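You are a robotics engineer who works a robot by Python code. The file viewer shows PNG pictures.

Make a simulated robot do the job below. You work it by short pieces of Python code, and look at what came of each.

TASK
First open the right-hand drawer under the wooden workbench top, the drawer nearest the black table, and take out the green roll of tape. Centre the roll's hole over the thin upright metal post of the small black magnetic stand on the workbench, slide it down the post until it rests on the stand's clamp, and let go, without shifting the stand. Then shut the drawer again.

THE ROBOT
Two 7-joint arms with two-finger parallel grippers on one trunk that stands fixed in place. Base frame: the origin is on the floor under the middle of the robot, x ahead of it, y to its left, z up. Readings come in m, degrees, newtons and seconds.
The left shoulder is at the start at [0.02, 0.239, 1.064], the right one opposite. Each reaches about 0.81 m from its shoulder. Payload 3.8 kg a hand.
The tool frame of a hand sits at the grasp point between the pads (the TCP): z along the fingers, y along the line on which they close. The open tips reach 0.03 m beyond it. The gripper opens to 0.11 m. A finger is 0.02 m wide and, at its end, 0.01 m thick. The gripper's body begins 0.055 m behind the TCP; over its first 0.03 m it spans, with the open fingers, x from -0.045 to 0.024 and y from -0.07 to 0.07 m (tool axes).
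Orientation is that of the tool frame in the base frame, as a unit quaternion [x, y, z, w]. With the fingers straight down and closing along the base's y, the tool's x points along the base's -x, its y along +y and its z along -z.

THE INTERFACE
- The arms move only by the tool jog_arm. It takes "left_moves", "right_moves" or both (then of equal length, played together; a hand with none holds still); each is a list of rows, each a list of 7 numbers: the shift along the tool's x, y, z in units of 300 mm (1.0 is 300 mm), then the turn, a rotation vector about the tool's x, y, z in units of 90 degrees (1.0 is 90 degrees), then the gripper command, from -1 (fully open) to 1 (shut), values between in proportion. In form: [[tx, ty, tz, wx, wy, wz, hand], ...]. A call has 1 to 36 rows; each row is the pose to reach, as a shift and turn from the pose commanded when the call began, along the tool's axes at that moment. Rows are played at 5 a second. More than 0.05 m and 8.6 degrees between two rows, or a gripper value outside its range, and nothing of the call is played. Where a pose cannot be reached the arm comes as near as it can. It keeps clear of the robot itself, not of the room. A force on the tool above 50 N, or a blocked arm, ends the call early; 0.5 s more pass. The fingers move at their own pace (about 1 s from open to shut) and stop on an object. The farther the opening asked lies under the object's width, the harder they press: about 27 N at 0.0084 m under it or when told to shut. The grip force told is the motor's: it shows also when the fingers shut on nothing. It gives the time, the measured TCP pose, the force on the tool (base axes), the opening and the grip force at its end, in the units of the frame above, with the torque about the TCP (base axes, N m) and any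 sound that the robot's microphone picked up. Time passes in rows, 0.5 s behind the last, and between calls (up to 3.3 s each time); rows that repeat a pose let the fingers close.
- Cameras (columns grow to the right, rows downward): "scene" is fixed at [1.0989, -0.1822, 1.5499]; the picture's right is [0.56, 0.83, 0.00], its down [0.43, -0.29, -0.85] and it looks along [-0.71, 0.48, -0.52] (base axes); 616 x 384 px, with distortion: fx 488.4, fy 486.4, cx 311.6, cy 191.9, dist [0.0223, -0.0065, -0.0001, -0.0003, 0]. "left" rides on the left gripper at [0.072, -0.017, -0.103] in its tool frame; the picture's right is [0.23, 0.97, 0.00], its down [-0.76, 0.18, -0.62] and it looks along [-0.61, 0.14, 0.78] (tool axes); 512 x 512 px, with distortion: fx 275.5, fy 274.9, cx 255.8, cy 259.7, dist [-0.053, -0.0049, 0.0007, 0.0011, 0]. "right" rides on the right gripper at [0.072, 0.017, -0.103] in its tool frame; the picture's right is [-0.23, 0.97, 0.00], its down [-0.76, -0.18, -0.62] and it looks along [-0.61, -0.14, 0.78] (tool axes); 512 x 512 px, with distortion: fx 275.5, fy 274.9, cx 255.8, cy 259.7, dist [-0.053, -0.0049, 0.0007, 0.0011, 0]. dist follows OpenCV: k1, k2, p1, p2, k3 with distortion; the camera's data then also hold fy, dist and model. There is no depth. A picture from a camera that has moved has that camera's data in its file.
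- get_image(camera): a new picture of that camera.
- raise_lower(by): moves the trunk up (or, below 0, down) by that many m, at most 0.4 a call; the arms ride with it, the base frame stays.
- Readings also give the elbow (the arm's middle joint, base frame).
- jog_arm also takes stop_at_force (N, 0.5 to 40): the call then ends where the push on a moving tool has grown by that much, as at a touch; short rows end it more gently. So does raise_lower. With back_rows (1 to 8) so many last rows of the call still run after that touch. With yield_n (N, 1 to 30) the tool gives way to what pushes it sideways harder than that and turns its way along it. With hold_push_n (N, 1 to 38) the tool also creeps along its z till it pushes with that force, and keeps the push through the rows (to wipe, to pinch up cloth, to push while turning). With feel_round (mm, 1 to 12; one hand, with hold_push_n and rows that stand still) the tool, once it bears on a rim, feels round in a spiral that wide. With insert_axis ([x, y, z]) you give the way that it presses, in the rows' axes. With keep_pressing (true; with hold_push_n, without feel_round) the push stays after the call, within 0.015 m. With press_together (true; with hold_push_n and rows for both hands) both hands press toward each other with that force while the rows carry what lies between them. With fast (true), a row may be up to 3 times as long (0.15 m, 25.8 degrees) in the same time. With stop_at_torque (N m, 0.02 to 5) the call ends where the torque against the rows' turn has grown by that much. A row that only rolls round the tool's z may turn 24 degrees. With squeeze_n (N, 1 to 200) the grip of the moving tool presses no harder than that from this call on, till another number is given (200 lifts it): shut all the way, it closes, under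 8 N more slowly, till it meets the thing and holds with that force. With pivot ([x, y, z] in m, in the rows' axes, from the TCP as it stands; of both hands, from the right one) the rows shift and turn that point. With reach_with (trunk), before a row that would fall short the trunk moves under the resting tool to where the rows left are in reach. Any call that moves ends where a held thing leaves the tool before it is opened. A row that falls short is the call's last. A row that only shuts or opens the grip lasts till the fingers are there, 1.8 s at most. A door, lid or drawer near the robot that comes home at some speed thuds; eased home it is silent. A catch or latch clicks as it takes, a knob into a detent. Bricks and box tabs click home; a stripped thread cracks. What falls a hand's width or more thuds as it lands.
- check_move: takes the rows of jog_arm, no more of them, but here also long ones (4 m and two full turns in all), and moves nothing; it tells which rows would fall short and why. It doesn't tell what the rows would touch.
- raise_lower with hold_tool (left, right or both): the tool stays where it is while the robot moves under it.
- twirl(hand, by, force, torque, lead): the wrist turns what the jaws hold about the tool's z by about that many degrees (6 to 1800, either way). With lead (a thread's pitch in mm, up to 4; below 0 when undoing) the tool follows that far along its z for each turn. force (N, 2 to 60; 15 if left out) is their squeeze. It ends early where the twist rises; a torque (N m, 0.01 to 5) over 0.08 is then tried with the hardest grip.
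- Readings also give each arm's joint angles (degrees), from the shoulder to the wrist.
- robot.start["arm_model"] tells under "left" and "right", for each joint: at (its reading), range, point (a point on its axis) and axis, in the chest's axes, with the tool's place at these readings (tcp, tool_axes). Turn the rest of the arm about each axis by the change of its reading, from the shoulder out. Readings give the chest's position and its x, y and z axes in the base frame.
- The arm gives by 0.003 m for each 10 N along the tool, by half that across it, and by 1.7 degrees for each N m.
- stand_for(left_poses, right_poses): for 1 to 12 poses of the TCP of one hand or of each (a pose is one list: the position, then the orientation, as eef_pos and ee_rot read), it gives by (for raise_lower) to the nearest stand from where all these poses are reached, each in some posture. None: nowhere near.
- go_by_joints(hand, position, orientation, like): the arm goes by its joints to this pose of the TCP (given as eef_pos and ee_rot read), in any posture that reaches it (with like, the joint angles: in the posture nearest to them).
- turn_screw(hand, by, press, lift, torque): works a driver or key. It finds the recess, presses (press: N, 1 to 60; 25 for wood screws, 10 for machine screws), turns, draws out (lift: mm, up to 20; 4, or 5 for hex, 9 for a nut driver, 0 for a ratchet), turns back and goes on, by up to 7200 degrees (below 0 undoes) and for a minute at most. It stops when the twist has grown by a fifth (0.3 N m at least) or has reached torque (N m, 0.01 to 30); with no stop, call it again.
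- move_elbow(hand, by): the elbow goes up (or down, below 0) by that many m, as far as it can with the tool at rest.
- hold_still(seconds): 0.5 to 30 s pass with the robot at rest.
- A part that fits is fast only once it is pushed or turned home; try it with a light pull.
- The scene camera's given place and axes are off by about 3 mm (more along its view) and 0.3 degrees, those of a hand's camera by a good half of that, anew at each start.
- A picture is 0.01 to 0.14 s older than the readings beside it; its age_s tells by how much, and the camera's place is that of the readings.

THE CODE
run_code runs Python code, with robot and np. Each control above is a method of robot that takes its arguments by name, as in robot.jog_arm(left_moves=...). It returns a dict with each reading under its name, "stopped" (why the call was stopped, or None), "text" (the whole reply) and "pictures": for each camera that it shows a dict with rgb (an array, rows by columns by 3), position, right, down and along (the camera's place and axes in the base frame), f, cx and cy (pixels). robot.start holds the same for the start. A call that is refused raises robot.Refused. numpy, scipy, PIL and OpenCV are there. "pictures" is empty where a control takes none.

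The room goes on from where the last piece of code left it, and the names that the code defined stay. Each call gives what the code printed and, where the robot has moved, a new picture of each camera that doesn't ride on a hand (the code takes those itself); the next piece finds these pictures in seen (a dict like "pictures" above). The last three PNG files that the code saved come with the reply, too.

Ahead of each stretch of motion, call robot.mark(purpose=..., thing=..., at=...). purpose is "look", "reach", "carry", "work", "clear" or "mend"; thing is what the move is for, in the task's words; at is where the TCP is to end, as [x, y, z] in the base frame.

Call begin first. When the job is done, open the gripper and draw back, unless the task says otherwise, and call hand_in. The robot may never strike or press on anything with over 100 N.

Request:
begin()

```text
The code runs in /workdir/runs/start0.
time_s: 0.0
left_eef_pos: [0.3108, 0.4552, 1.2644]
left_ee_rot: [0.0, 1.0, -0.001, 0.001]
left_wrist_force: [1.1, 0.6, -0.3]
left_wrist_torque: [-0.01, -0.01, 0.0]
left_finger_gap: 0.1099
left_grip_force: 0.1
left_joint angles: [-0.5, 137.4, 20.3, 73.5, 135.2, -115.2, 3.3]
left_elbow: [0.0501, 0.4486, 1.3066]
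right_eef_pos: [0.418, 0.0542, 1.2014]
right_ee_rot: [0.0, 1.0, 0.0, -0.001]
right_wrist_force: [-0.2, -0.5, -0.9]
right_wrist_torque: [-0.01, 0.0, 0.01]
right_finger_gap: 0.1101
right_grip_force: 0.2
right_joint angles: [125.8, -7.4, -81.8, 46.9, -64.1, 115.2, -117.2]
right_elbow: [0.2765, -0.1676, 1.2527]
trunk travel left (down, up): [-0.161, 0.409]
chest position: [0.0006, -0.0009, 1.0637]
chest axes: [[1.0, 0.0, 0.0], [0.0, 1.0, 0.0], [0.0, 0.0, 1.0]]
at 0 s; pictures: scene
```

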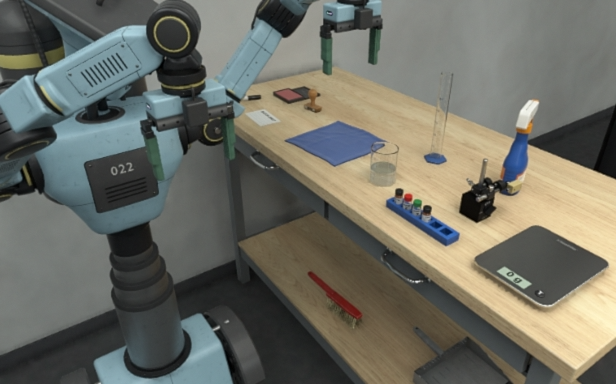

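```python
import numpy as np, cv2, json
from PIL import Image
print({k:(v if k not in('pictures',) else None) for k,v in robot.start.items()})
P={}
for c in ['scene','left','right']:
    r=robot.get_image(camera=c)
    p=r['pictures'][c]; P[c]=p
    print(c,{k:v for k,v in p.items() if k!='rgb'})
    im=Image.fromarray(p['rgb']); im=im.resize((im.width*2,im.height*2),Image.LANCZOS); im.save(f'{c}0.png')
```

```text
{'stopped': None, 'text': 'time_s: 0.0\nleft_eef_pos: [0.3108, 0.4552, 1.2644]\nleft_ee_rot: [0.0, 1.0, -0.001, 0.001]\nleft_wrist_force: [1.1, 0.6, -0.3]\nleft_wrist_torque: [-0.01, -0.01, 0.0]\nleft_finger_gap: 0.1099\nleft_grip_force: 0.1\nleft_joint angles: [-0.5, 137.4, 20.3, 73.5, 135.2, -115.2, 3.3]\nleft_elbow: [0.0501, 0.4486, 1.3066]\nright_eef_pos: [0.418, 0.0542, 1.2014]\nright_ee_rot: [0.0, 1.0, 0.0, -0.001]\nright_wrist_force: [-0.2, -0.5, -0.9]\nright_wrist_torque: [-0.01, 0.0, 0.01]\nright_finger_gap: 0.1101\nright_grip_force: 0.2\nright_joint angles: [125.8, -7.4, -81.8, 46.9, -64.1, 115.2, -117.2]\nright_elbow: [0.2765, -0.1676, 1.2527]\ntrunk travel left (down, up): [-0.161, 0.409]\nchest position: [0.0006, -0.0009, 1.0637]\nchest axes: [[1.0, 0.0, 0.0], [0.0, 1.0, 0.0], [0.0, 0.0, 1.0]]', 'time_s': 0.0, 'left_eef_pos': [0.3108, 0.4552, 1.2644], 'left_ee_rot': [0.0, 1.0, -0.001, 0.001], 'left_wrist_force': [1.1, 0.6, -0.3], 'left_wrist_torque': [-0.01, -0.01, 0.0], 'left_finger_gap': 0.1099, 'left_grip_force': 0.1, 'left_joint angles': [-0.5, 137.4, 20.3, 73.5, 135.2, -115.2, 3.3], 'left_elbow': [0.0501, 0.4486, 1.3066], 'right_eef_pos': [0.418, 0.0542, 1.2014], 'right_ee_rot': [0.0, 1.0, 0.0, -0.001], 'right_wrist_force': [-0.2, -0.5, -0.9], 'right_wrist_torque': [-0.01, 0.0, 0.01], 'right_finger_gap': 0.1101, 'right_grip_force': 0.2, 'right_joint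 angles': [125.8, -7.4, -81.8, 46.9, -64.1, 115.2, -117.2], 'right_elbow': [0.2765, -0.1676, 1.2527], 'trunk travel left (down, up)': [-0.161, 0.409], 'chest position': [0.0006, -0.0009, 1.0637], 'chest axes': [[1.0, 0.0, 0.0], [0.0, 1.0, 0.0], [0.0, 0.0, 1.0]], 'pictures': None, 'arm_model': {'left': {'at': [-0.55, 137.43, 20.27, 73.47, 135.17, -115.17, 3.34], 'range': [[-66.0, 170.0], [-23.0, 147.0], [-147.0, 147.0], [2.0, 144.0], [-164.0, 164.0], [-115.0, 115.0], [-172.0, 172.0]], 'point': [[0.02, 0.1698, 0.0], [0.02, 0.2388, 0.0], [0.0207, 0.3042, 0.0712], [0.0501, 0.4494, 0.2441], [0.1284, 0.4657, 0.3036], [0.3112, 0.4552, 0.3897], [0.3112, 0.4552, 0.3347]], 'axis': [[0.0, -1.0, 0.0], [1.0, 0.0, -0.0096], [-0.007, -0.6765, -0.7364], [0.3403, 0.6908, -0.6379], [-0.9034, 0.052, -0.4256], [-0.0575, -0.9983, -0.0001], [-0.0004, -0.0001, 1.0]], 'slides': [False, False, False, False, False, False, False], 'tcp': [0.3113, 0.4552, 0.1997], 'tool_axes': [[-1.0, -0.0007, -0.0004], [-0.0007, 1.0, 0.0001], [0.0004, 0.0001, -1.0]]}, 'right': {'at': [125.78, -7.44, -81.85, 46.85, -64.07, 115.16, -117.19], 'range': [[-66.0, 170.0], [-23.0, 147.0], [-147.0, 147.0], [2.0, 144.0], [-164.0, 164.0], [-115.0, 115.0], [-172.0, 172.0]], 'point': [[0.02, -0.1698, 0.0], [0.02, -0.2388, 0.0], [0.0978, -0.2263, 0.0561], [0.2738, -0.168, 0.1881], [0.3343, -0.1084, 0.2404], [0.4181, 0.0544, 0.3265], [0.4181, 0.0544, 0.2715]], 'axis': [[0.0, -1.0, 0.0], [0.5847, 0.0, -0.8112], [0.8044, 0.1295, 0.5798], [-0.5639, -0.1406, 0.8138], [0.4137, 0.8047, 0.4257], [-0.8894, 0.4572, 0.0], [0.0003, 0.0006, -1.0]], 'slides': [False, False, False, False, False, False, False], 'tcp': [0.4181, 0.0545, 0.1365], 'tool_axes': [[-1.0, 0.0002, -0.0003], [0.0002, 1.0, 0.0006], [0.0003, 0.0006, -1.0]]}}}
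scene {'position': array([ 1.0989, -0.1822,  1.5499]), 'right': array([0.5631, 0.8264, 0.    ]), 'down': array([ 0.4297, -0.2928, -0.8542]), 'along': array([-0.7059,  0.481 , -0.5199]), 'f': 488.4, 'cx': 311.6, 'cy': 191.9, 'fy': 486.4, 'dist': array([ 0.0223, -0.0065, -0.0001, -0.0003,  0.    ]), 'model': 'radial', 'age_s': 0.09}
left {'position': array([0.2376, 0.4367, 1.3677]), 'right': array([-2.264e-01,  9.740e-01, -5.000e-04]), 'down': array([0.7614, 0.1773, 0.6236]), 'along': array([ 0.6075,  0.1408, -0.7818]), 'f': 275.5, 'cx': 255.8, 'cy': 259.7, 'fy': 274.9, 'dist': array([-0.053 , -0.0049,  0.0007,  0.0011,  0.    ]), 'model': 'radial', 'age_s': 0.096}
right {'position': array([0.3469, 0.071 , 1.3044]), 'right': array([2.265e-01, 9.740e-01, 5.000e-04]), 'down': array([ 0.7625, -0.1777,  0.6221]), 'along': array([ 0.606 , -0.1406, -0.783 ]), 'f': 275.5, 'cx': 255.8, 'cy': 259.7, 'fy': 274.9, 'dist': array([-0.053 , -0.0049,  0.0007,  0.0011,  0.    ]), 'model': 'radial', 'age_s': 0.099}
at 0 s; pictures: scene0.png, left0.png, right0.png
```

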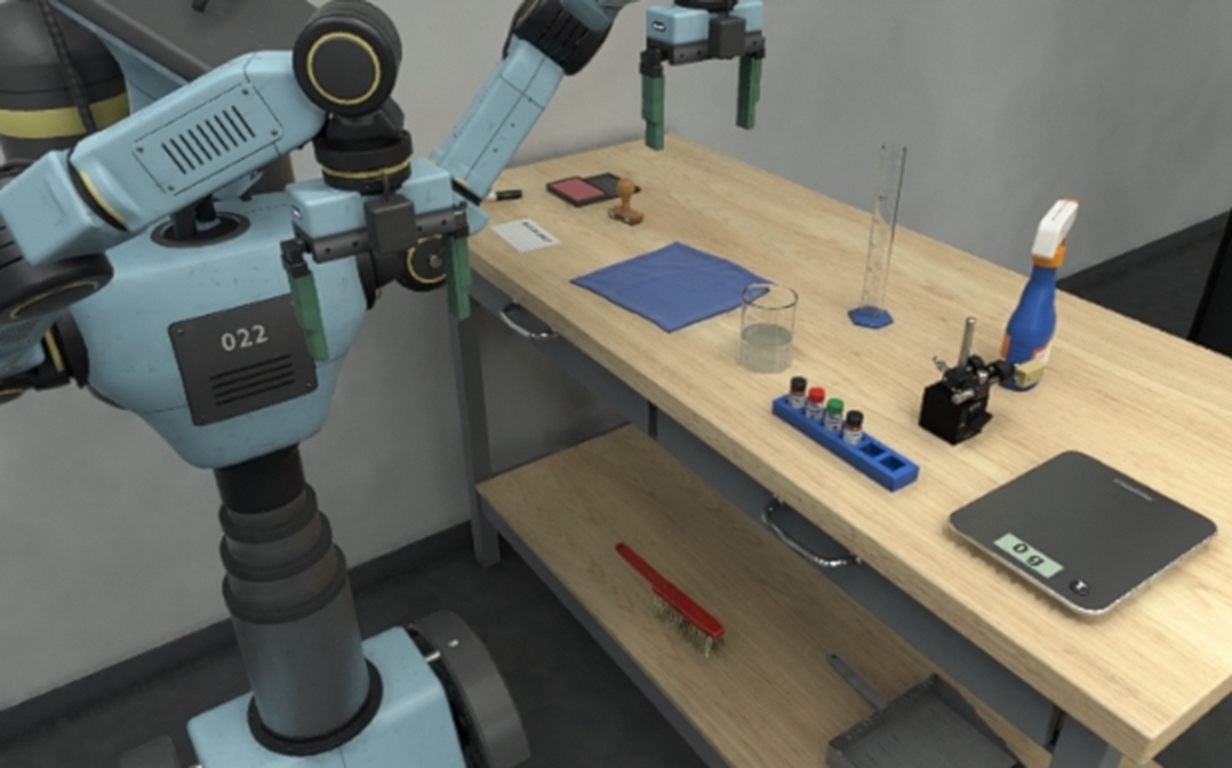

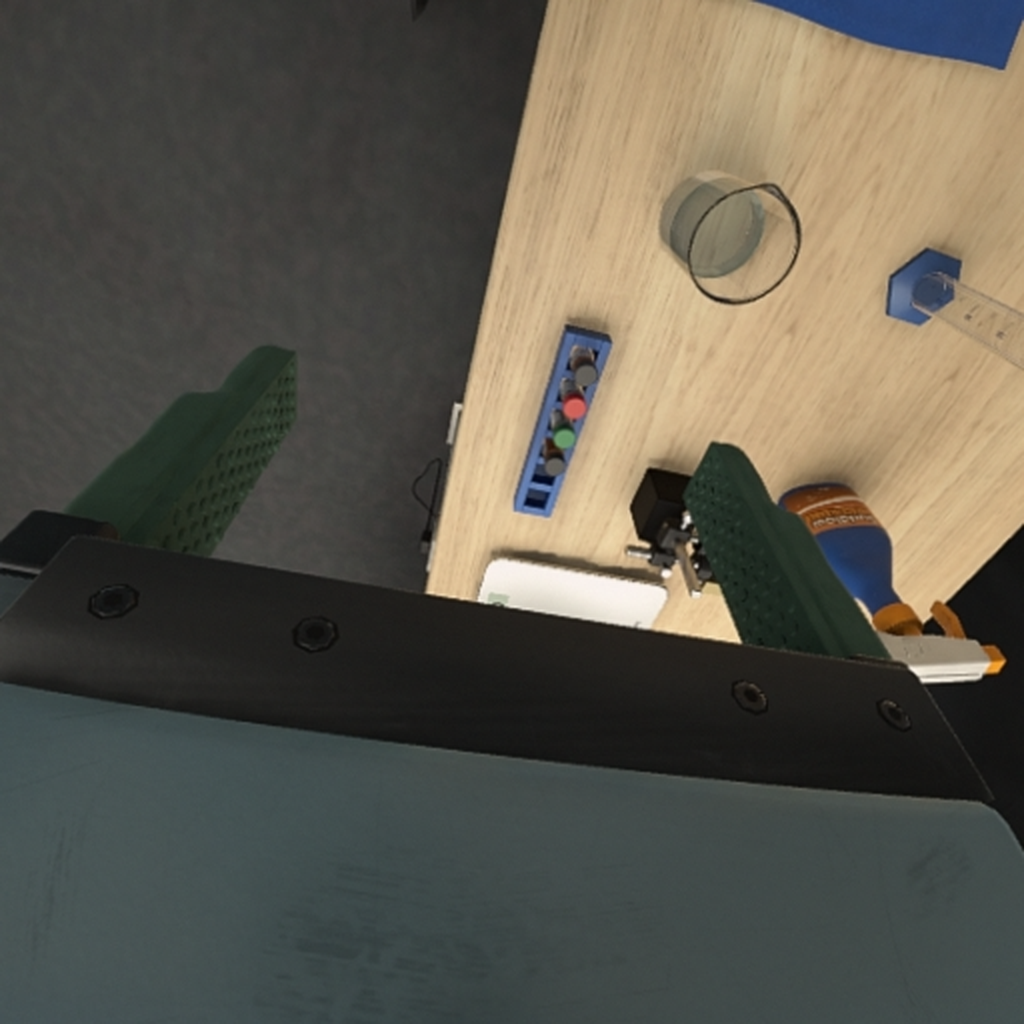

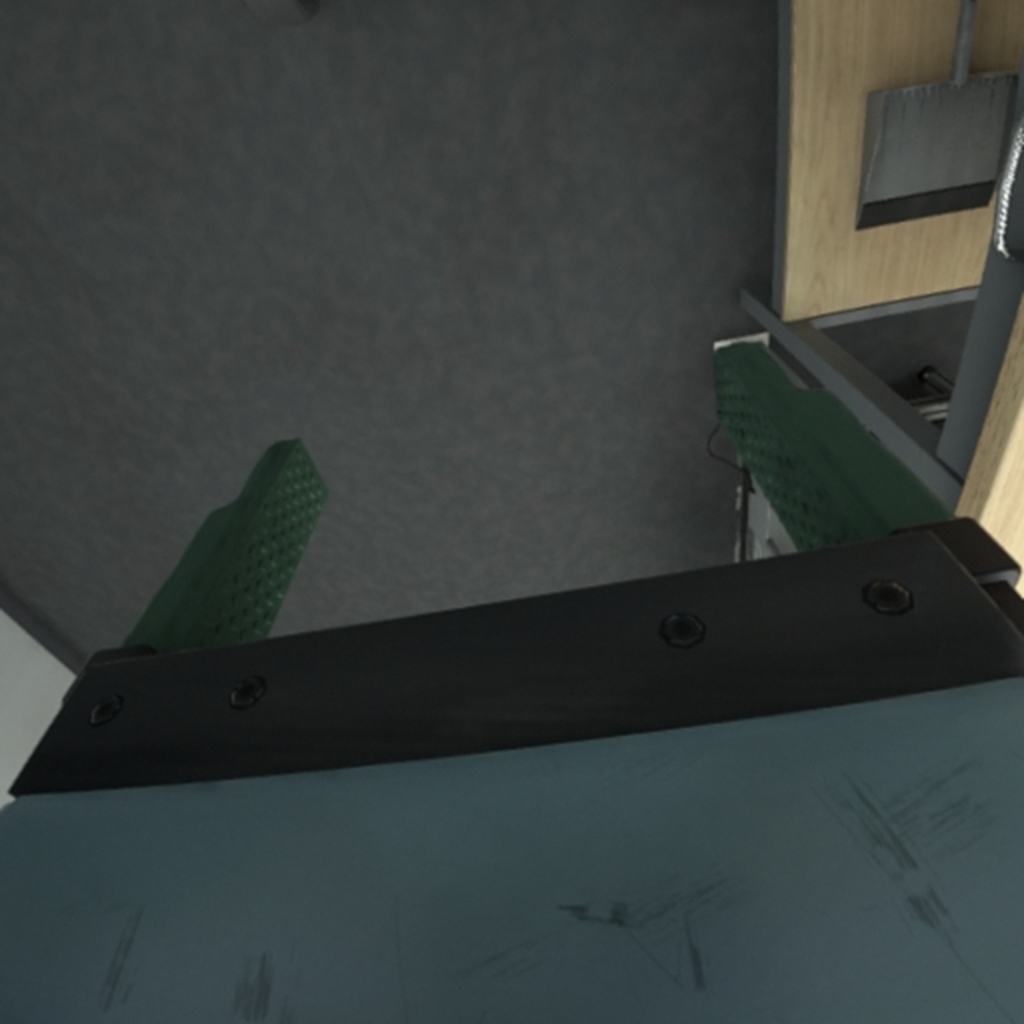

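```python
from scipy.spatial.transform import Rotation as R, Slerp
def K(p): return np.array([[p['f'],0,p['cx']],[0,p.get('fy',p['f']),p['cy']],[0,0,1.]])
def ray(p,uv):
    n=cv2.undistortPoints(np.array([[uv]],float),K(p),np.array(p['dist'],float))[0,0]
    d=n[0]*np.array(p['right'])+n[1]*np.array(p['down'])+np.array(p['along'])
    return np.array(p['position'],float),d/np.linalg.norm(d)
def proj(p,X):
    X=np.atleast_2d(np.array(X,float))-np.array(p['position'])
    c=np.stack([X@np.array(p['right']),X@np.array(p['down']),X@np.array(p['along'])],1)
    uv,_=cv2.projectPoints(c,np.zeros(3),np.zeros(3),K(p),np.array(p['dist'],float))
    return uv[:,0]
def tri(*obs):
    A=np.zeros((3,3));b=np.zeros(3);rs=[]
    for p,uv in obs:
        o,d=ray(p,uv);M=np.eye(3)-np.outer(d,d);A+=M;b+=M@o;rs.append((o,M))
    X=np.linalg.solve(A,b)
    return X,[float(np.linalg.norm(M@(X-o))) for o,M in rs]
def onplane(p,uv,ax,val):
    o,d=ray(p,uv);return o+d*(val-o[ax])/d[ax]
def crop(p,box,s,name,grid=10,pts=None,gain=1.0,gamma=1.0):
    x0,y0,x1,y1=box
    a=p['rgb'][y0:y1,x0:x1].astype(float)/255
    a=(np.clip(a*gain,0,1)**gamma*255).astype(np.uint8)
    a=cv2.resize(a,None,fx=s,fy=s,interpolation=cv2.INTER_CUBIC).copy()
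    if grid:
        for x in range((x0//grid+1)*grid,x1,grid):
            X=int((x-x0+.5)*s);cv2.line(a,(X,0),(X,8),(255,255,0),1);cv2.putText(a,str(x),(X-12,20),0,0.35,(255,255,0),1)
        for y in range((y0//grid+1)*grid,y1,grid):
            Y=int((y-y0+.5)*s);cv2.line(a,(0,Y),(8,Y),(255,255,0),1);cv2.putText(a,str(y),(10,Y+4),0,0.35,(255,255,0),1)
        for x in range((x0//grid+1)*grid,x1,grid):
            for y in range((y0//grid+1)*grid,y1,grid):
                cv2.circle(a,(int((x-x0+.5)*s),int((y-y0+.5)*s)),1,(0,255,255),-1)
    if pts is not None:
        for u,v in pts:
            cv2.circle(a,(int(round((u-x0+.5)*s)),int(round((v-y0+.5)*s))),2,(255,0,255),-1)
    Image.fromarray(a).save(name)
P0=dict(P)
crop(P['scene'],(445,145,535,235),10,'a.png',gamma=0.7)
crop(P['left'],(300,220,390,310),10,'b.png',gamma=0.7)
crop(P['scene'],(360,225,460,305),10,'c.png',gamma=0.7)
```

```text
at 0 s; pictures: a.png, b.png, c.png
```

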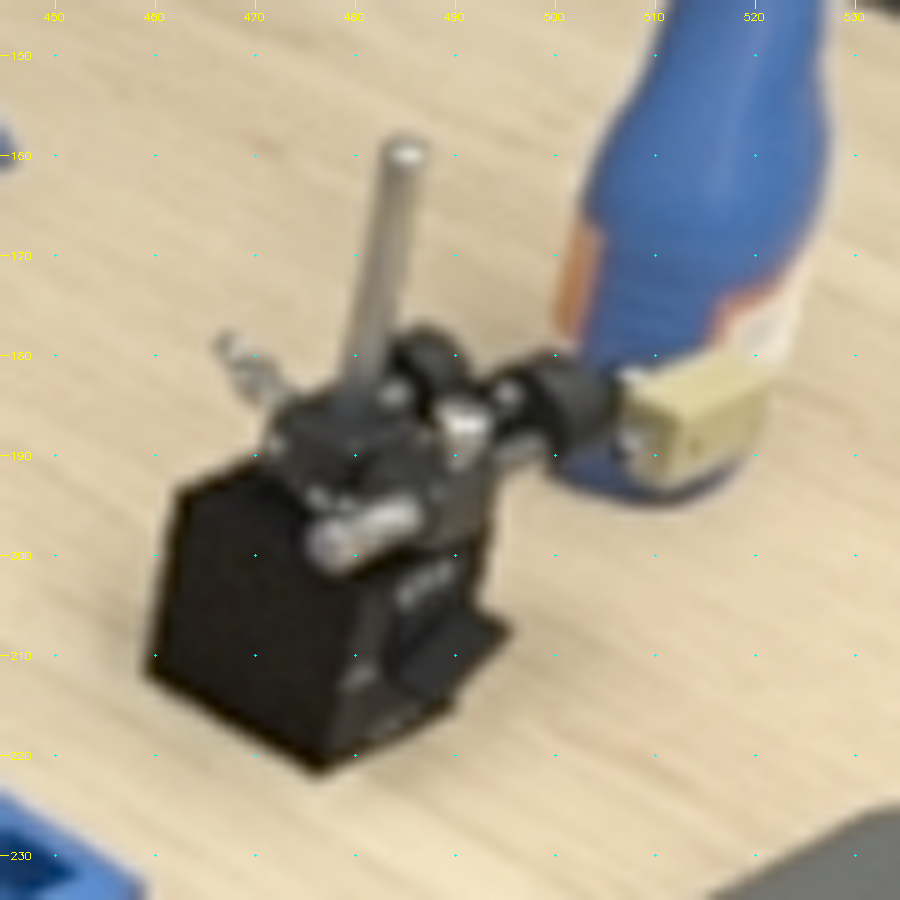

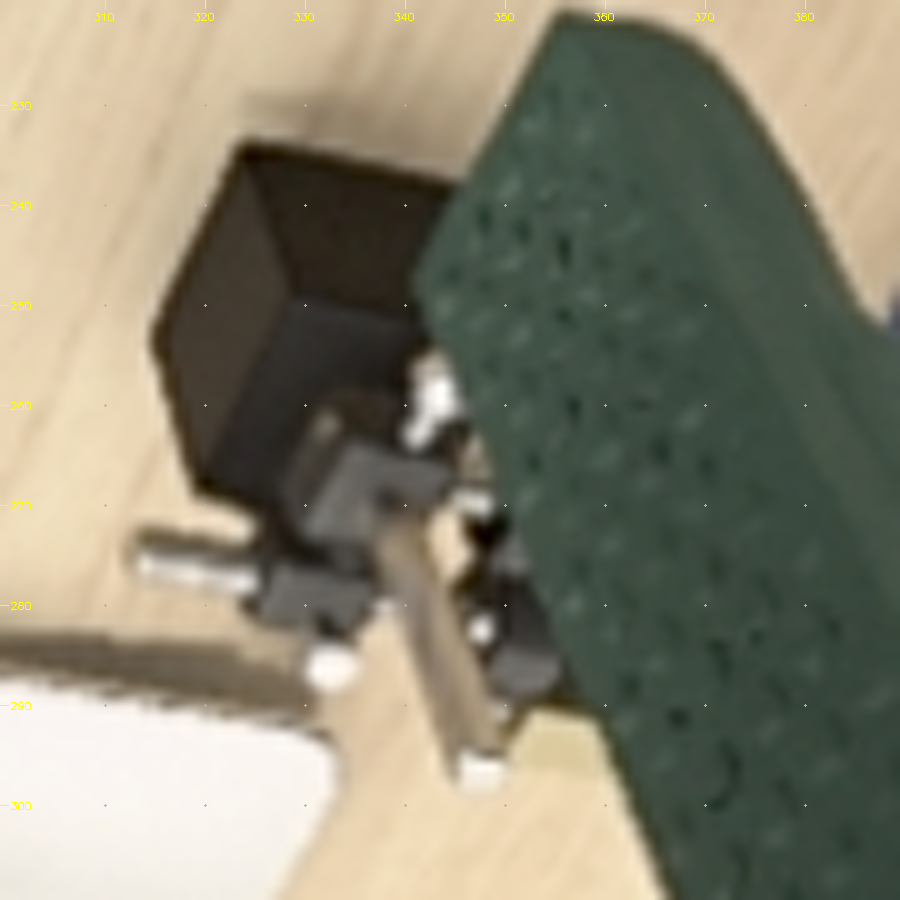

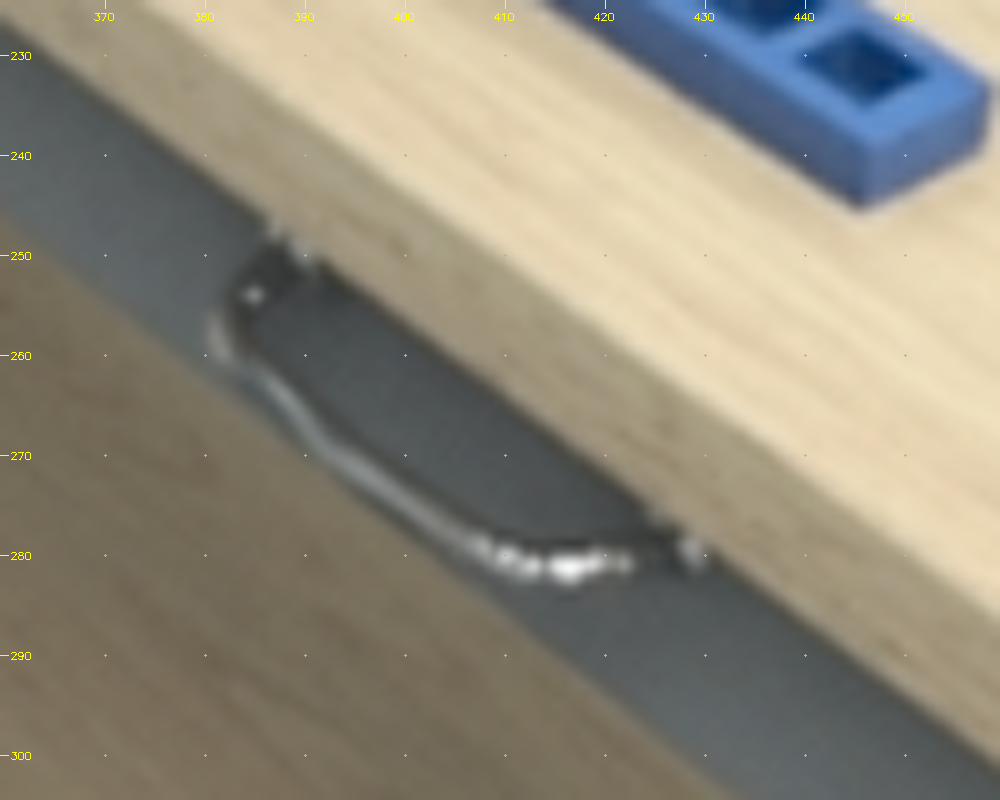

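```python
S,L,Rr=P['scene'],P['left'],P['right']
print('post top',tri((S,(485,159.7)),(L,(347.6,296.5))))
print('post base',tri((S,(480.5,186)),(L,(339,272))))
print('stand corner bottom',tri((S,(459,212)),(L,(323.5,234))))
print('stand corner2 bottom',tri((S,(476.5,222)),(L,(314.5,253.5))))
print('stand corner top',tri((S,(462,193.5)),(L,(328.5,249))))
print('screw top',tri((S,(491,187)),(L,(332.7,286))))
print('red cap',tri((S,(408.3,196.5)),(L,(287,203.5))))
print('green cap',tri((S,(417.3,202.5)),(L,(282,218.5))))
crop(Rr,(412,20,512,180),6,'a.png',gamma=0.7)
crop(S,(300,170,616,384),4,'b.png',grid=20,gamma=0.7)
crop(S,(200,100,360,240),6,'c.png',grid=20,gamma=0.7)
```

```text
post top (array([0.52698378, 0.66211822, 1.05272268]), [0.003395062084009936, 0.003395062084010132])
post base (array([0.52899063, 0.66353978, 0.98715208]), [0.0025647155371761043, 0.0025647155371763667])
stand corner bottom (array([0.50195756, 0.63889614, 0.91034967]), [0.004145488523798919, 0.004145488523799034])
stand corner2 bottom (array([0.55251647, 0.63905738, 0.91040724]), [0.004518011991330202, 0.00451801199133035])
stand corner top (array([0.50155986, 0.63799644, 0.96147511]), [0.0040059842262534775, 0.004005984226253718])
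screw top (array([0.55645887, 0.66065129, 0.99830408]), [0.0034315217261500523, 0.0034315217261500154])
red cap (array([0.43309191, 0.53720915, 0.95458182]), [0.003288540125946993, 0.0032885401259467855])
green cap (array([0.46264834, 0.53712258, 0.95381646]), [0.0029774238800991484, 0.002977423880099095])
at 0 s; pictures: a.png, b.png, c.png
```

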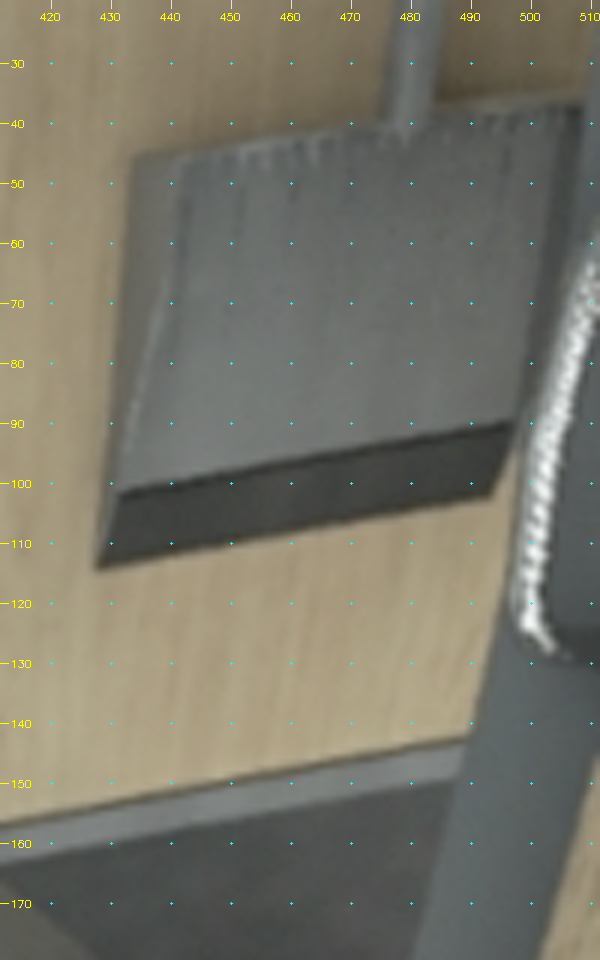

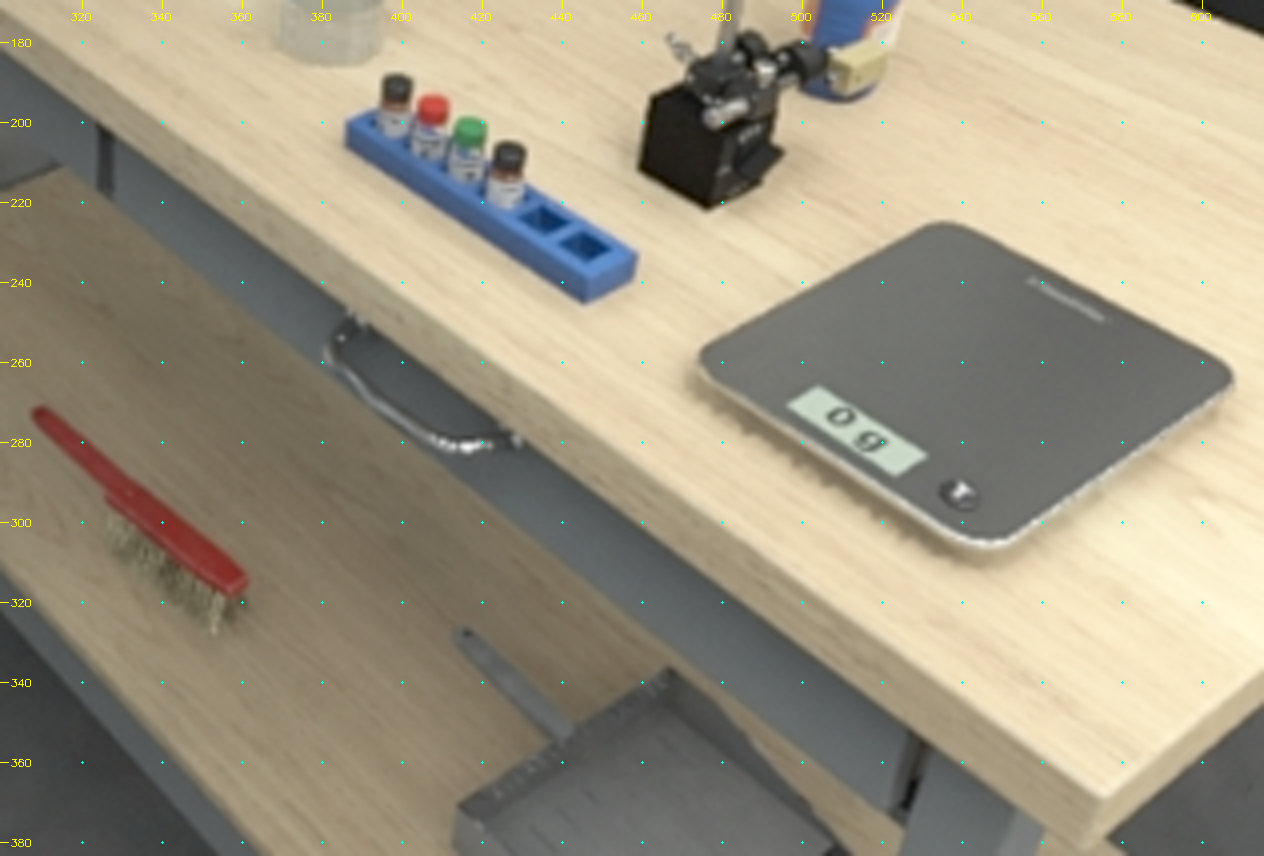

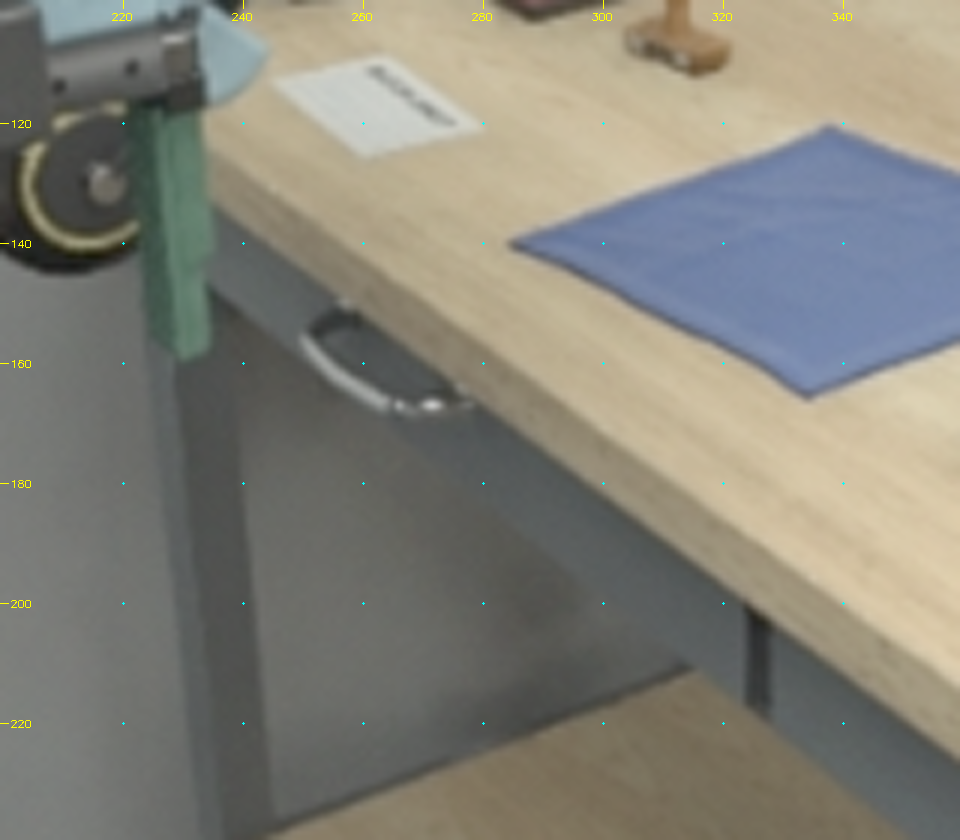

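```python
np.set_printoptions(precision=4,suppress=True)
for uv in [(574,368),(460,286),(375,225),(300,172),(240,129),(615,336)]:
    print('top edge S',uv,onplane(S,uv,2,0.91))
for uv in [(274,0),(240,163),(214,292)]:
    print('top edge L',uv,onplane(L,uv,2,0.91))
for uv in [(490,262),(511,193)]:
    print('top edge R',uv,onplane(Rr,uv,2,0.91))
for y in [0.46,0.47,0.48,0.49,0.50]:
    print('y',y)
    for nm,p,uv in [('under edge',S,(430,279)),('drawer bottom',S,(400,277)),('drawer bottom R',Rr,(490,142)),('drawer bottom R',Rr,(470,228)),('left end',S,(328,219)),('right end',S,(522,371)),('h foot l',S,(388,249)),('h foot r',S,(427,279)),('h foot r R',Rr,(511,128))]:
        print('  ',nm,onplane(p,uv,1,y))
for z in [0.81,0.82,0.83,0.84]:
    print('z',z)
    for p,uv in [(S,(388,249)),(S,(382.5,257)),(S,(386,263)),(S,(392,269)),(S,(400,274.5)),(S,(408,279)),(S,(416,280.5)),(S,(427,279)),(Rr,(510,66)),(Rr,(505,83)),(Rr,(501.5,100)),(Rr,(499.5,120)),(Rr,(503,127)),(Rr,(511,128))]:
        print('  ',onplane(p,uv,2,z))
```

```text
top edge S (574, 368) [0.9045 0.4497 0.91  ]
top edge S (460, 286) [0.6762 0.4486 0.91  ]
top edge S (375, 225) [0.4307 0.447  0.91  ]
top edge S (300, 172) [0.1266 0.4424 0.91  ]
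top edge S (240, 129) [-0.2196  0.4393  0.91  ]
top edge S (615, 336) [0.9057 0.5683 0.91  ]
top edge L (274, 0) [0.1811 0.4464 0.91  ]
top edge L (240, 163) [0.3976 0.4465 0.91  ]
top edge L (214, 292) [0.7103 0.4454 0.91  ]
top edge R (490, 262) [0.7594 0.4373 0.91  ]
top edge R (511, 193) [0.6109 0.4314 0.91  ]
y 0.46
   under edge [0.5955 0.46   0.8628]
   drawer bottom [0.5124 0.46   0.808 ]
   drawer bottom R [0.5671 0.46   0.7975]
   drawer bottom R [0.7544 0.46   0.8032]
   left end [0.2342 0.46   0.8098]
   right end [0.8276 0.46   0.8152]
   h foot l [0.466  0.46   0.8583]
   h foot r [0.5879 0.46   0.8572]
   h foot r R [0.531  0.46   0.8391]
y 0.47
   under edge [0.5876 0.47   0.8521]
   drawer bottom [0.5033 0.47   0.7964]
   drawer bottom R [0.5728 0.47   0.7845]
   drawer bottom R [0.7648 0.47   0.7903]
   left end [0.2207 0.47   0.7983]
   right end [0.8234 0.47   0.8038]
   h foot l [0.4562 0.47   0.8476]
   h foot r [0.5799 0.47   0.8465]
   h foot r R [0.5357 0.47   0.8272]
y 0.48
   under edge [0.5798 0.48   0.8414]
   drawer bottom [0.4941 0.48   0.7849]
   drawer bottom R [0.5785 0.48   0.7715]
   drawer bottom R [0.7753 0.48   0.7774]
   left end [0.2073 0.48   0.7868]
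   right end [0.8191 0.48   0.7923]
   h foot l [0.4463 0.48   0.8368]
   h foot r [0.5719 0.48   0.8357]
   h foot r R [0.5405 0.48   0.8152]
y 0.49
   under edge [0.572  0.49   0.8307]
   drawer bottom [0.485  0.49   0.7733]
   drawer bottom R [0.5841 0.49   0.7584]
   drawer bottom R [0.7858 0.49   0.7645]
   left end [0.1938 0.49   0.7752]
   right end [0.8149 0.49   0.7809]
   h foot l [0.4365 0.49   0.826 ]
   h foot r [0.564  0.49   0.8249]
   h foot r R [0.5452 0.49   0.8033]
y 0.5
   under edge [0.5641 0.5    0.82  ]
   drawer bottom [0.4759 0.5    0.7618]
   drawer bottom R [0.5898 0.5    0.7454]
   drawer bottom R [0.7963 0.5    0.7516]
   left end [0.1803 0.5    0.7637]
   right end [0.8107 0.5    0.7695]
   h foot l [0.4266 0.5    0.8153]
   h foot r [0.556  0.5    0.8141]
   h foot r R [0.5499 0.5    0.7913]
z 0.81
   [0.4218 0.5049 0.81  ]
   [0.4376 0.4732 0.81  ]
   [0.4591 0.4652 0.81  ]
   [0.4831 0.4621 0.81  ]
   [0.5077 0.4642 0.81  ]
   [0.5291 0.4685 0.81  ]
   [0.5428 0.4798 0.81  ]
   [0.553  0.5038 0.81  ]
   [0.4401 0.4585 0.81  ]
   [0.4651 0.455  0.81  ]
   [0.4914 0.4547 0.81  ]
   [0.5248 0.4589 0.81  ]
   [0.5383 0.4685 0.81  ]
   [0.5425 0.4844 0.81  ]
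z 0.82
   [0.431  0.4956 0.82  ]
   [0.4466 0.4643 0.82  ]
   [0.4678 0.4564 0.82  ]
   [0.4915 0.4534 0.82  ]
   [0.5157 0.4554 0.82  ]
   [0.5368 0.4597 0.82  ]
   [0.5503 0.4708 0.82  ]
   [0.5604 0.4945 0.82  ]
   [0.4382 0.4507 0.82  ]
   [0.4627 0.4473 0.82  ]
   [0.4885 0.447  0.82  ]
   [0.5212 0.4511 0.82  ]
   [0.5344 0.4605 0.82  ]
   [0.5386 0.476  0.82  ]
z 0.83
   [0.4401 0.4863 0.83  ]
   [0.4555 0.4555 0.83  ]
   [0.4764 0.4477 0.83  ]
   [0.4998 0.4447 0.83  ]
   [0.5237 0.4467 0.83  ]
   [0.5445 0.4509 0.83  ]
   [0.5578 0.4619 0.83  ]
   [0.5678 0.4853 0.83  ]
   [0.4363 0.4429 0.83  ]
   [0.4603 0.4395 0.83  ]
   [0.4856 0.4392 0.83  ]
   [0.5176 0.4432 0.83  ]
   [0.5305 0.4525 0.83  ]
   [0.5346 0.4676 0.83  ]
z 0.84
   [0.4493 0.477  0.84  ]
   [0.4645 0.4466 0.84  ]
   [0.4851 0.4389 0.84  ]
   [0.5081 0.436  0.84  ]
   [0.5316 0.438  0.84  ]
   [0.5522 0.4421 0.84  ]
   [0.5653 0.4529 0.84  ]
   [0.5751 0.476  0.84  ]
   [0.4345 0.435  0.84  ]
   [0.4579 0.4317 0.84  ]
   [0.4827 0.4315 0.84  ]
   [0.514  0.4354 0.84  ]
   [0.5266 0.4444 0.84  ]
   [0.5307 0.4593 0.84  ]
at 0 s; pictures: none, as the robot has not moved
```

```python
AM=robot.start['arm_model']['left']
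def fk(q,chest=np.array([0.0006,-0.0009,1.0637]),full=False):
    Rm=np.eye(3);t=np.zeros(3);pts=[]
    for i in range(7):
        a=np.array(AM['axis'][i]);a=a/np.linalg.norm(a);p=np.array(AM['point'][i])
        pts.append(Rm@p+t+chest)
        Ri=R.from_rotvec(a*np.radians(q[i]-AM['at'][i])).as_matrix()
        t=t+Rm@(p-Ri@p);Rm=Rm@Ri
    pos=Rm@np.array(AM['tcp'])+t+chest
    rot=R.from_matrix(Rm@np.array(AM['tool_axes']).T)
    return (pos,rot,np.array(pts)) if full else (pos,rot)
DOWN=R.from_quat([0,1,0,0])
def hori(tilt,yaw):  # fingers toward +y, tilted down by tilt, yawed toward +x by yaw
    return R.from_euler('x',-tilt,degrees=True)*R.from_euler('z',-yaw,degrees=True)*R.from_euler('x',90,degrees=True)*DOWN
def g_of(gap): return float(np.clip(1-2*gap/0.11,-1,1))
cur={'p':np.array(robot.start['left_eef_pos']),'r':R.from_quat(robot.start['left_ee_rot']),'g':-1.0}
def rows_of(poses,p0=None,r0=None):
    p0=cur['p'] if p0 is None else p0; r0=cur['r'] if r0 is None else r0
    return [list(map(float,np.r_[r0.inv().apply(np.array(p)-p0)/0.3,(r0.inv()*r).as_rotvec()/(np.pi/2),g])) for p,r,g in poses]
from scipy.special import comb
def bez(ctrl,s):
    n=len(ctrl)-1;return sum(comb(n,i)*s**i*(1-s)**(n-i)*np.array(c,float) for i,c in enumerate(ctrl))
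def ease(n,a=0.25):
    t=(np.arange(n)+.5)/n;v=np.minimum(1,np.minimum(t,1-t)/a);return np.cumsum(v)/v.sum()
def path(ctrl,r1,g1,n,rs=(0,1),gs=(0,1)):
    sl=Slerp([0,1],R.concatenate([cur['r'],r1]));out=[]
    f=lambda s,ab:float(np.clip((s-ab[0])/(ab[1]-ab[0]),0,1))
    for s in ease(n):
        s=min(s,1.0)
        out.append((bez([cur['p']]+list(ctrl),s),sl(f(s,rs)),cur['g']+(g1-cur['g'])*f(s,gs)))
    return out
def steps(poses):
    ps=[cur['p']]+[p for p,_,_ in poses];rs=[cur['r']]+[r for _,r,_ in poses]
    return max(np.linalg.norm(a-b) for a,b in zip(ps,ps[1:])),max(np.degrees((a.inv()*b).magnitude()) for a,b in zip(rs,rs[1:]))
def show(r):
    print('stopped:',r['stopped']); print('\n'.join(l for l in r['text'].split('\n') if not l.startswith('right_') and not l.startswith('chest axes')))
def play(poses,**kw):
    global last
    r=robot.jog_arm(left_moves=rows_of(poses),**kw);last=r
    if r['stopped'] is None and not any(k in kw for k in('yield_n','hold_push_n')):
        cur.update(p=np.array(poses[-1][0]),r=poses[-1][1],g=poses[-1][2])
    else:
        cur.update(p=np.array(r['left_eef_pos']),r=R.from_quat(r['left_ee_rot']),g=poses[-1][2])
    show(r);return r
for tilt,yaw in [(0,0),(15,0),(15,15),(15,25),(20,20)]:
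    r1=hori(tilt,yaw);z=r1.apply([0,0,1]);H=np.array([0.51,0.435,0.83])
    pre=H-0.09*z
    ps=path([[0.36,0.33,1.15],pre-0.06*z+[0,0,0.03],pre],r1,g_of(0.045),20)
    ps2=ps+[(H,r1,0)]+[(H-[0,d,0],r1,0) for d in(0.1,0.2,0.25,0.3,0.35)]
    print(tilt,yaw,z,steps(ps));print(robot.check_move(left_moves=rows_of(ps2))['text'])
for nm,a,b in [('beaker rim',(384.5,147),(372,122)),('cyl base',(435,158),(463,143)),('spray nozzle',(536,101),(499,330)),('spray neck',(523,131),(450,310))]:
    print(nm,tri((S,a),(L,b)))
print('spray base',onplane(S,(510,189),2,0.91))
```

```text
0 0 [ 0.  1. -0.] (np.float64(0.04291048353934573), np.float64(6.007643246801156))
left hand would fall short: row 12, 13, 14, 15, 16, 17, 18, 19, 20, 21, 22, 23, 24, 25, 26 (row 12: joint 2, 6 at its end (1 is at the shoulder); short by 0.02 m and 3.0 degrees; no clear posture reaches the last pose from here; it does with the tool turned by [0.0, 0.0, -30.0] degrees about the base axes; with reach_with the robot looks for a place from which the rows are in reach)
15 0 [ 0.      0.9659 -0.2588] (np.float64(0.04016341796242903), np.float64(5.007644402371694))
left hand would fall short: row 13, 14, 15, 16, 17, 18, 19, 20, 21, 22, 23, 24, 25, 26 (row 13: joint 1, 2 at its end (1 is at the shoulder); short by 0.012 m and 2.0 degrees; no clear posture reaches the last pose from here; it does with the tool turned by [-11.0, -3.0, -10.0] degrees about the base axes; with reach_with the robot looks for a place from which the rows are in reach)
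15 15 [ 0.2588  0.933  -0.25  ] (np.float64(0.03885566422600042), np.float64(5.0907581725850175))
left hand would fall short: row 15, 16, 17, 18, 19, 20, 21, 22, 23, 24, 25, 26 (row 15: joint 1, 2 at its end (1 is at the shoulder); short by 0.026 m and 5.0 degrees; another posture of the arm reaches the last pose; with reach_with the robot looks for a place from which the rows are in reach)
15 25 [ 0.4226  0.8754 -0.2346] (np.float64(0.03809709442557981), np.float64(5.236572472189949))
left hand would fall short: row 16, 17, 18, 19, 20, 21, 22, 23, 24, 25, 26 (row 16: joint 1, 2 at its end (1 is at the shoulder); short by 0.021 m and 5.0 degrees; another posture of the arm reaches the last pose; with reach_with the robot looks for a place from which the rows are in reach)
20 20 [ 0.342   0.883  -0.3214] (np.float64(0.03761499884223571), np.float64(4.8354096930251265))
left hand would fall short: row 16, 17, 18, 19, 20, 21, 22, 23, 24, 25, 26 (row 16: joint 1, 2 at its end (1 is at the shoulder); short by 0.016 m and 4.0 degrees; another posture of the arm reaches the last pose; with reach_with the robot looks for a place from which the rows are in reach)
beaker rim (array([0.2787, 0.5959, 1.0028]), [0.0036787332759805375, 0.00367873327598061])
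cyl base (array([0.2777, 0.7962, 0.9122]), [0.0029884372565437307, 0.002988437256543881])
spray nozzle (array([0.4817, 0.8814, 1.1238]), [0.005282898569035445, 0.005282898569035549])
spray neck (array([0.4999, 0.8307, 1.0705]), [0.00016414186652068322, 0.00016414186652094617])
spray base [0.5018 0.8338 0.91  ]
at 0 s; pictures: scene
```

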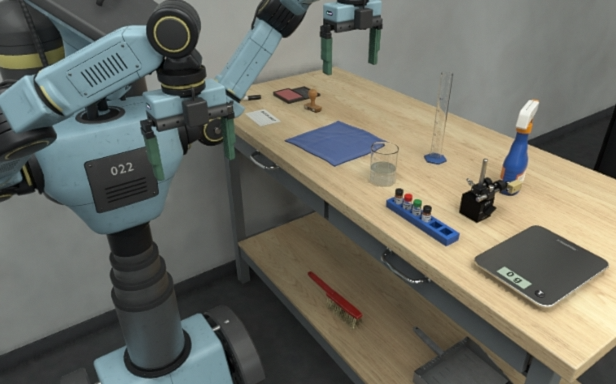

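```python
from scipy.optimize import least_squares
RNG=np.array(AM['range'])
AX=[np.array(a)/np.linalg.norm(a) for a in AM['axis']];PT=[np.array(p) for p in AM['point']];AT=np.array(AM['at']);TA=R.from_matrix(np.array(AM['tool_axes']).T).as_matrix();TC=np.array(AM['tcp'])
KX=[np.array([[0,-a[2],a[1]],[a[2],0,-a[0]],[-a[1],a[0],0]]) for a in AX]
def fk2(q,cz=1.0637):
    ch=np.array([0.0006,-0.0009,cz]);Rm=np.eye(3);t=np.zeros(3);pts=[]
    for i in range(7):
        th=np.radians(q[i]-AT[i]);Ri=np.eye(3)+np.sin(th)*KX[i]+(1-np.cos(th))*KX[i]@KX[i]
        pts.append(Rm@PT[i]+t+ch);t=t+Rm@(PT[i]-Ri@PT[i]);Rm=Rm@Ri
    return Rm@TC+t+ch,Rm@TA,pts
def ik(p,r,q0,cz=1.0637,w=0.0):
    M=r.as_matrix()
    def f(q):
        a,b,_=fk2(q,cz);return np.r_[a-p,0.2*(b-M).ravel(),w*(q-q0)]
    s=least_squares(f,np.clip(q0,RNG[:,0]+.01,RNG[:,1]-.01),bounds=(RNG[:,0],RNG[:,1]),x_scale=50,max_nfev=60)
    return s.x,np.linalg.norm(s.fun[:12])
rng=np.random.default_rng(0)
def sols(p,r,cz=1.0637,n=25):
    out=[]
    for i in range(n):
        q,e=ik(np.array(p),r,rng.uniform(RNG[:,0],RNG[:,1]),cz)
        if e<1e-3 and all(np.abs(q-o).max()>15 for o in out): out.append(q)
    out.sort(key=lambda q:q[0])
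    for q in out: print('   ',np.round(q).astype(int),'elbow',np.round(fk2(q,cz)[2][3],2))
    return out
for tilt,yaw in [(15,0),(20,15)]:
    for y in (0.435,0.15):
        print('handle',tilt,yaw,y);sols([0.51,y,0.83],hori(tilt,yaw))
print('pick');sols([0.5,0.33,0.82],DOWN)
print('post');sols([0.527,0.662,1.11],DOWN)
print('post');sols([0.527,0.662,1.02],DOWN)
print('post up');sols([0.527,0.662,1.11],DOWN,1.25)
print([np.linalg.norm(PT[3]-PT[1]),np.linalg.norm(PT[5]-PT[3]),np.linalg.norm(TC-PT[5])])
```

```text
handle 15 0 0.435
    [ 34  -9  15  77 -88 -83 -21] elbow [0.22 0.2  0.81]
    [  34   12  -15   77  -59 -105  -14] elbow [0.22 0.3  0.82]
    [ 36 -14  23  77  85  77 159] elbow [0.23 0.17 0.82]
    [  86   35 -118   77   41 -115   45] elbow [0.3  0.4  1.03]
    [  86   35 -119   77 -138  115 -135] elbow [0.3  0.4  1.03]
    [  95   29 -137   77   57 -107   53] elbow [0.31 0.37 1.07]
    [  99  -21  146   77  -48   53 -132] elbow [0.33 0.14 1.09]
    [ 99 -21 147  77 131 -53  49] elbow [0.33 0.14 1.09]
handle 15 0 0.15
    [  91  -15 -145   49   89 -114   54] elbow [0.33 0.14 1.04]
    [  91  -16 -146   49  -90  114 -126] elbow [0.33 0.14 1.05]
handle 20 15 0.435
    [ 25   5  -1  92 119  86 155] elbow [0.18 0.26 0.78]
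    [ 25   2   2  92 -63 -84 -26] elbow [0.18 0.25 0.78]
    [ 27 -12  17  92 104  69 148] elbow [0.19 0.18 0.79]
    [ 29  24 -22  92 139 102 168] elbow [0.19 0.36 0.81]
    [ 30 -18  25  92 -82 -62 -33] elbow [0.2  0.15 0.81]
    [  31   28  -28   92  -36 -105   -8] elbow [0.19 0.38 0.83]
    [  75   47  -99   92   20 -112   37] elbow [0.25 0.45 1.  ]
    [  96   39 -131   92   41 -103   53] elbow [0.28 0.42 1.07]
handle 20 15 0.15
    [ 32 -23 -19  71  97 104 171] elbow [0.2  0.11 0.83]
    [  35  -15  -30   71  -69 -113   -7] elbow [0.22 0.14 0.83]
    [  97   -8 -138   71 -102  108 -116] elbow [0.34 0.17 1.08]
    [ 101  -13 -147   71   87 -101   65] elbow [0.33 0.15 1.1 ]
pick
    [-59 145  27  87 125 -52  25] elbow [0.27 0.41 1.18]
    [ -58  147   24   87  -52   50 -157] elbow [0.27 0.4  1.19]
    [  53   43  -42   87   62 -108   28] elbow [0.23 0.44 0.93]
    [  56   45  -46   87 -116  106 -151] elbow [0.23 0.45 0.94]
    [  58  -22   51   87  -57 -111  -48] elbow [0.29 0.14 0.92]
    [ 59 -23  52  87 122 110 132] elbow [0.29 0.13 0.92]
    [ 67  50 -65  87  75 -96  33] elbow [0.24 0.47 0.99]
    [  74   52  -76   87 -100   91 -146] elbow [0.24 0.47 1.01]
    [  94   51 -105   87  -87   78 -145] elbow [0.24 0.47 1.07]
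    [  95   51 -107   87   94  -77   35] elbow [0.24 0.47 1.07]
    [108 -23 128  87  69  62 127] elbow [0.32 0.13 1.14]
    [118 -13 146  87  50  49 136] elbow [0.31 0.18 1.19]
post
post
post up
[np.float64(0.3237949659892816), np.float64(0.2990087122476534), np.float64(0.19000002631578766)]
at 0 s; pictures: none, as the robot has not moved
```

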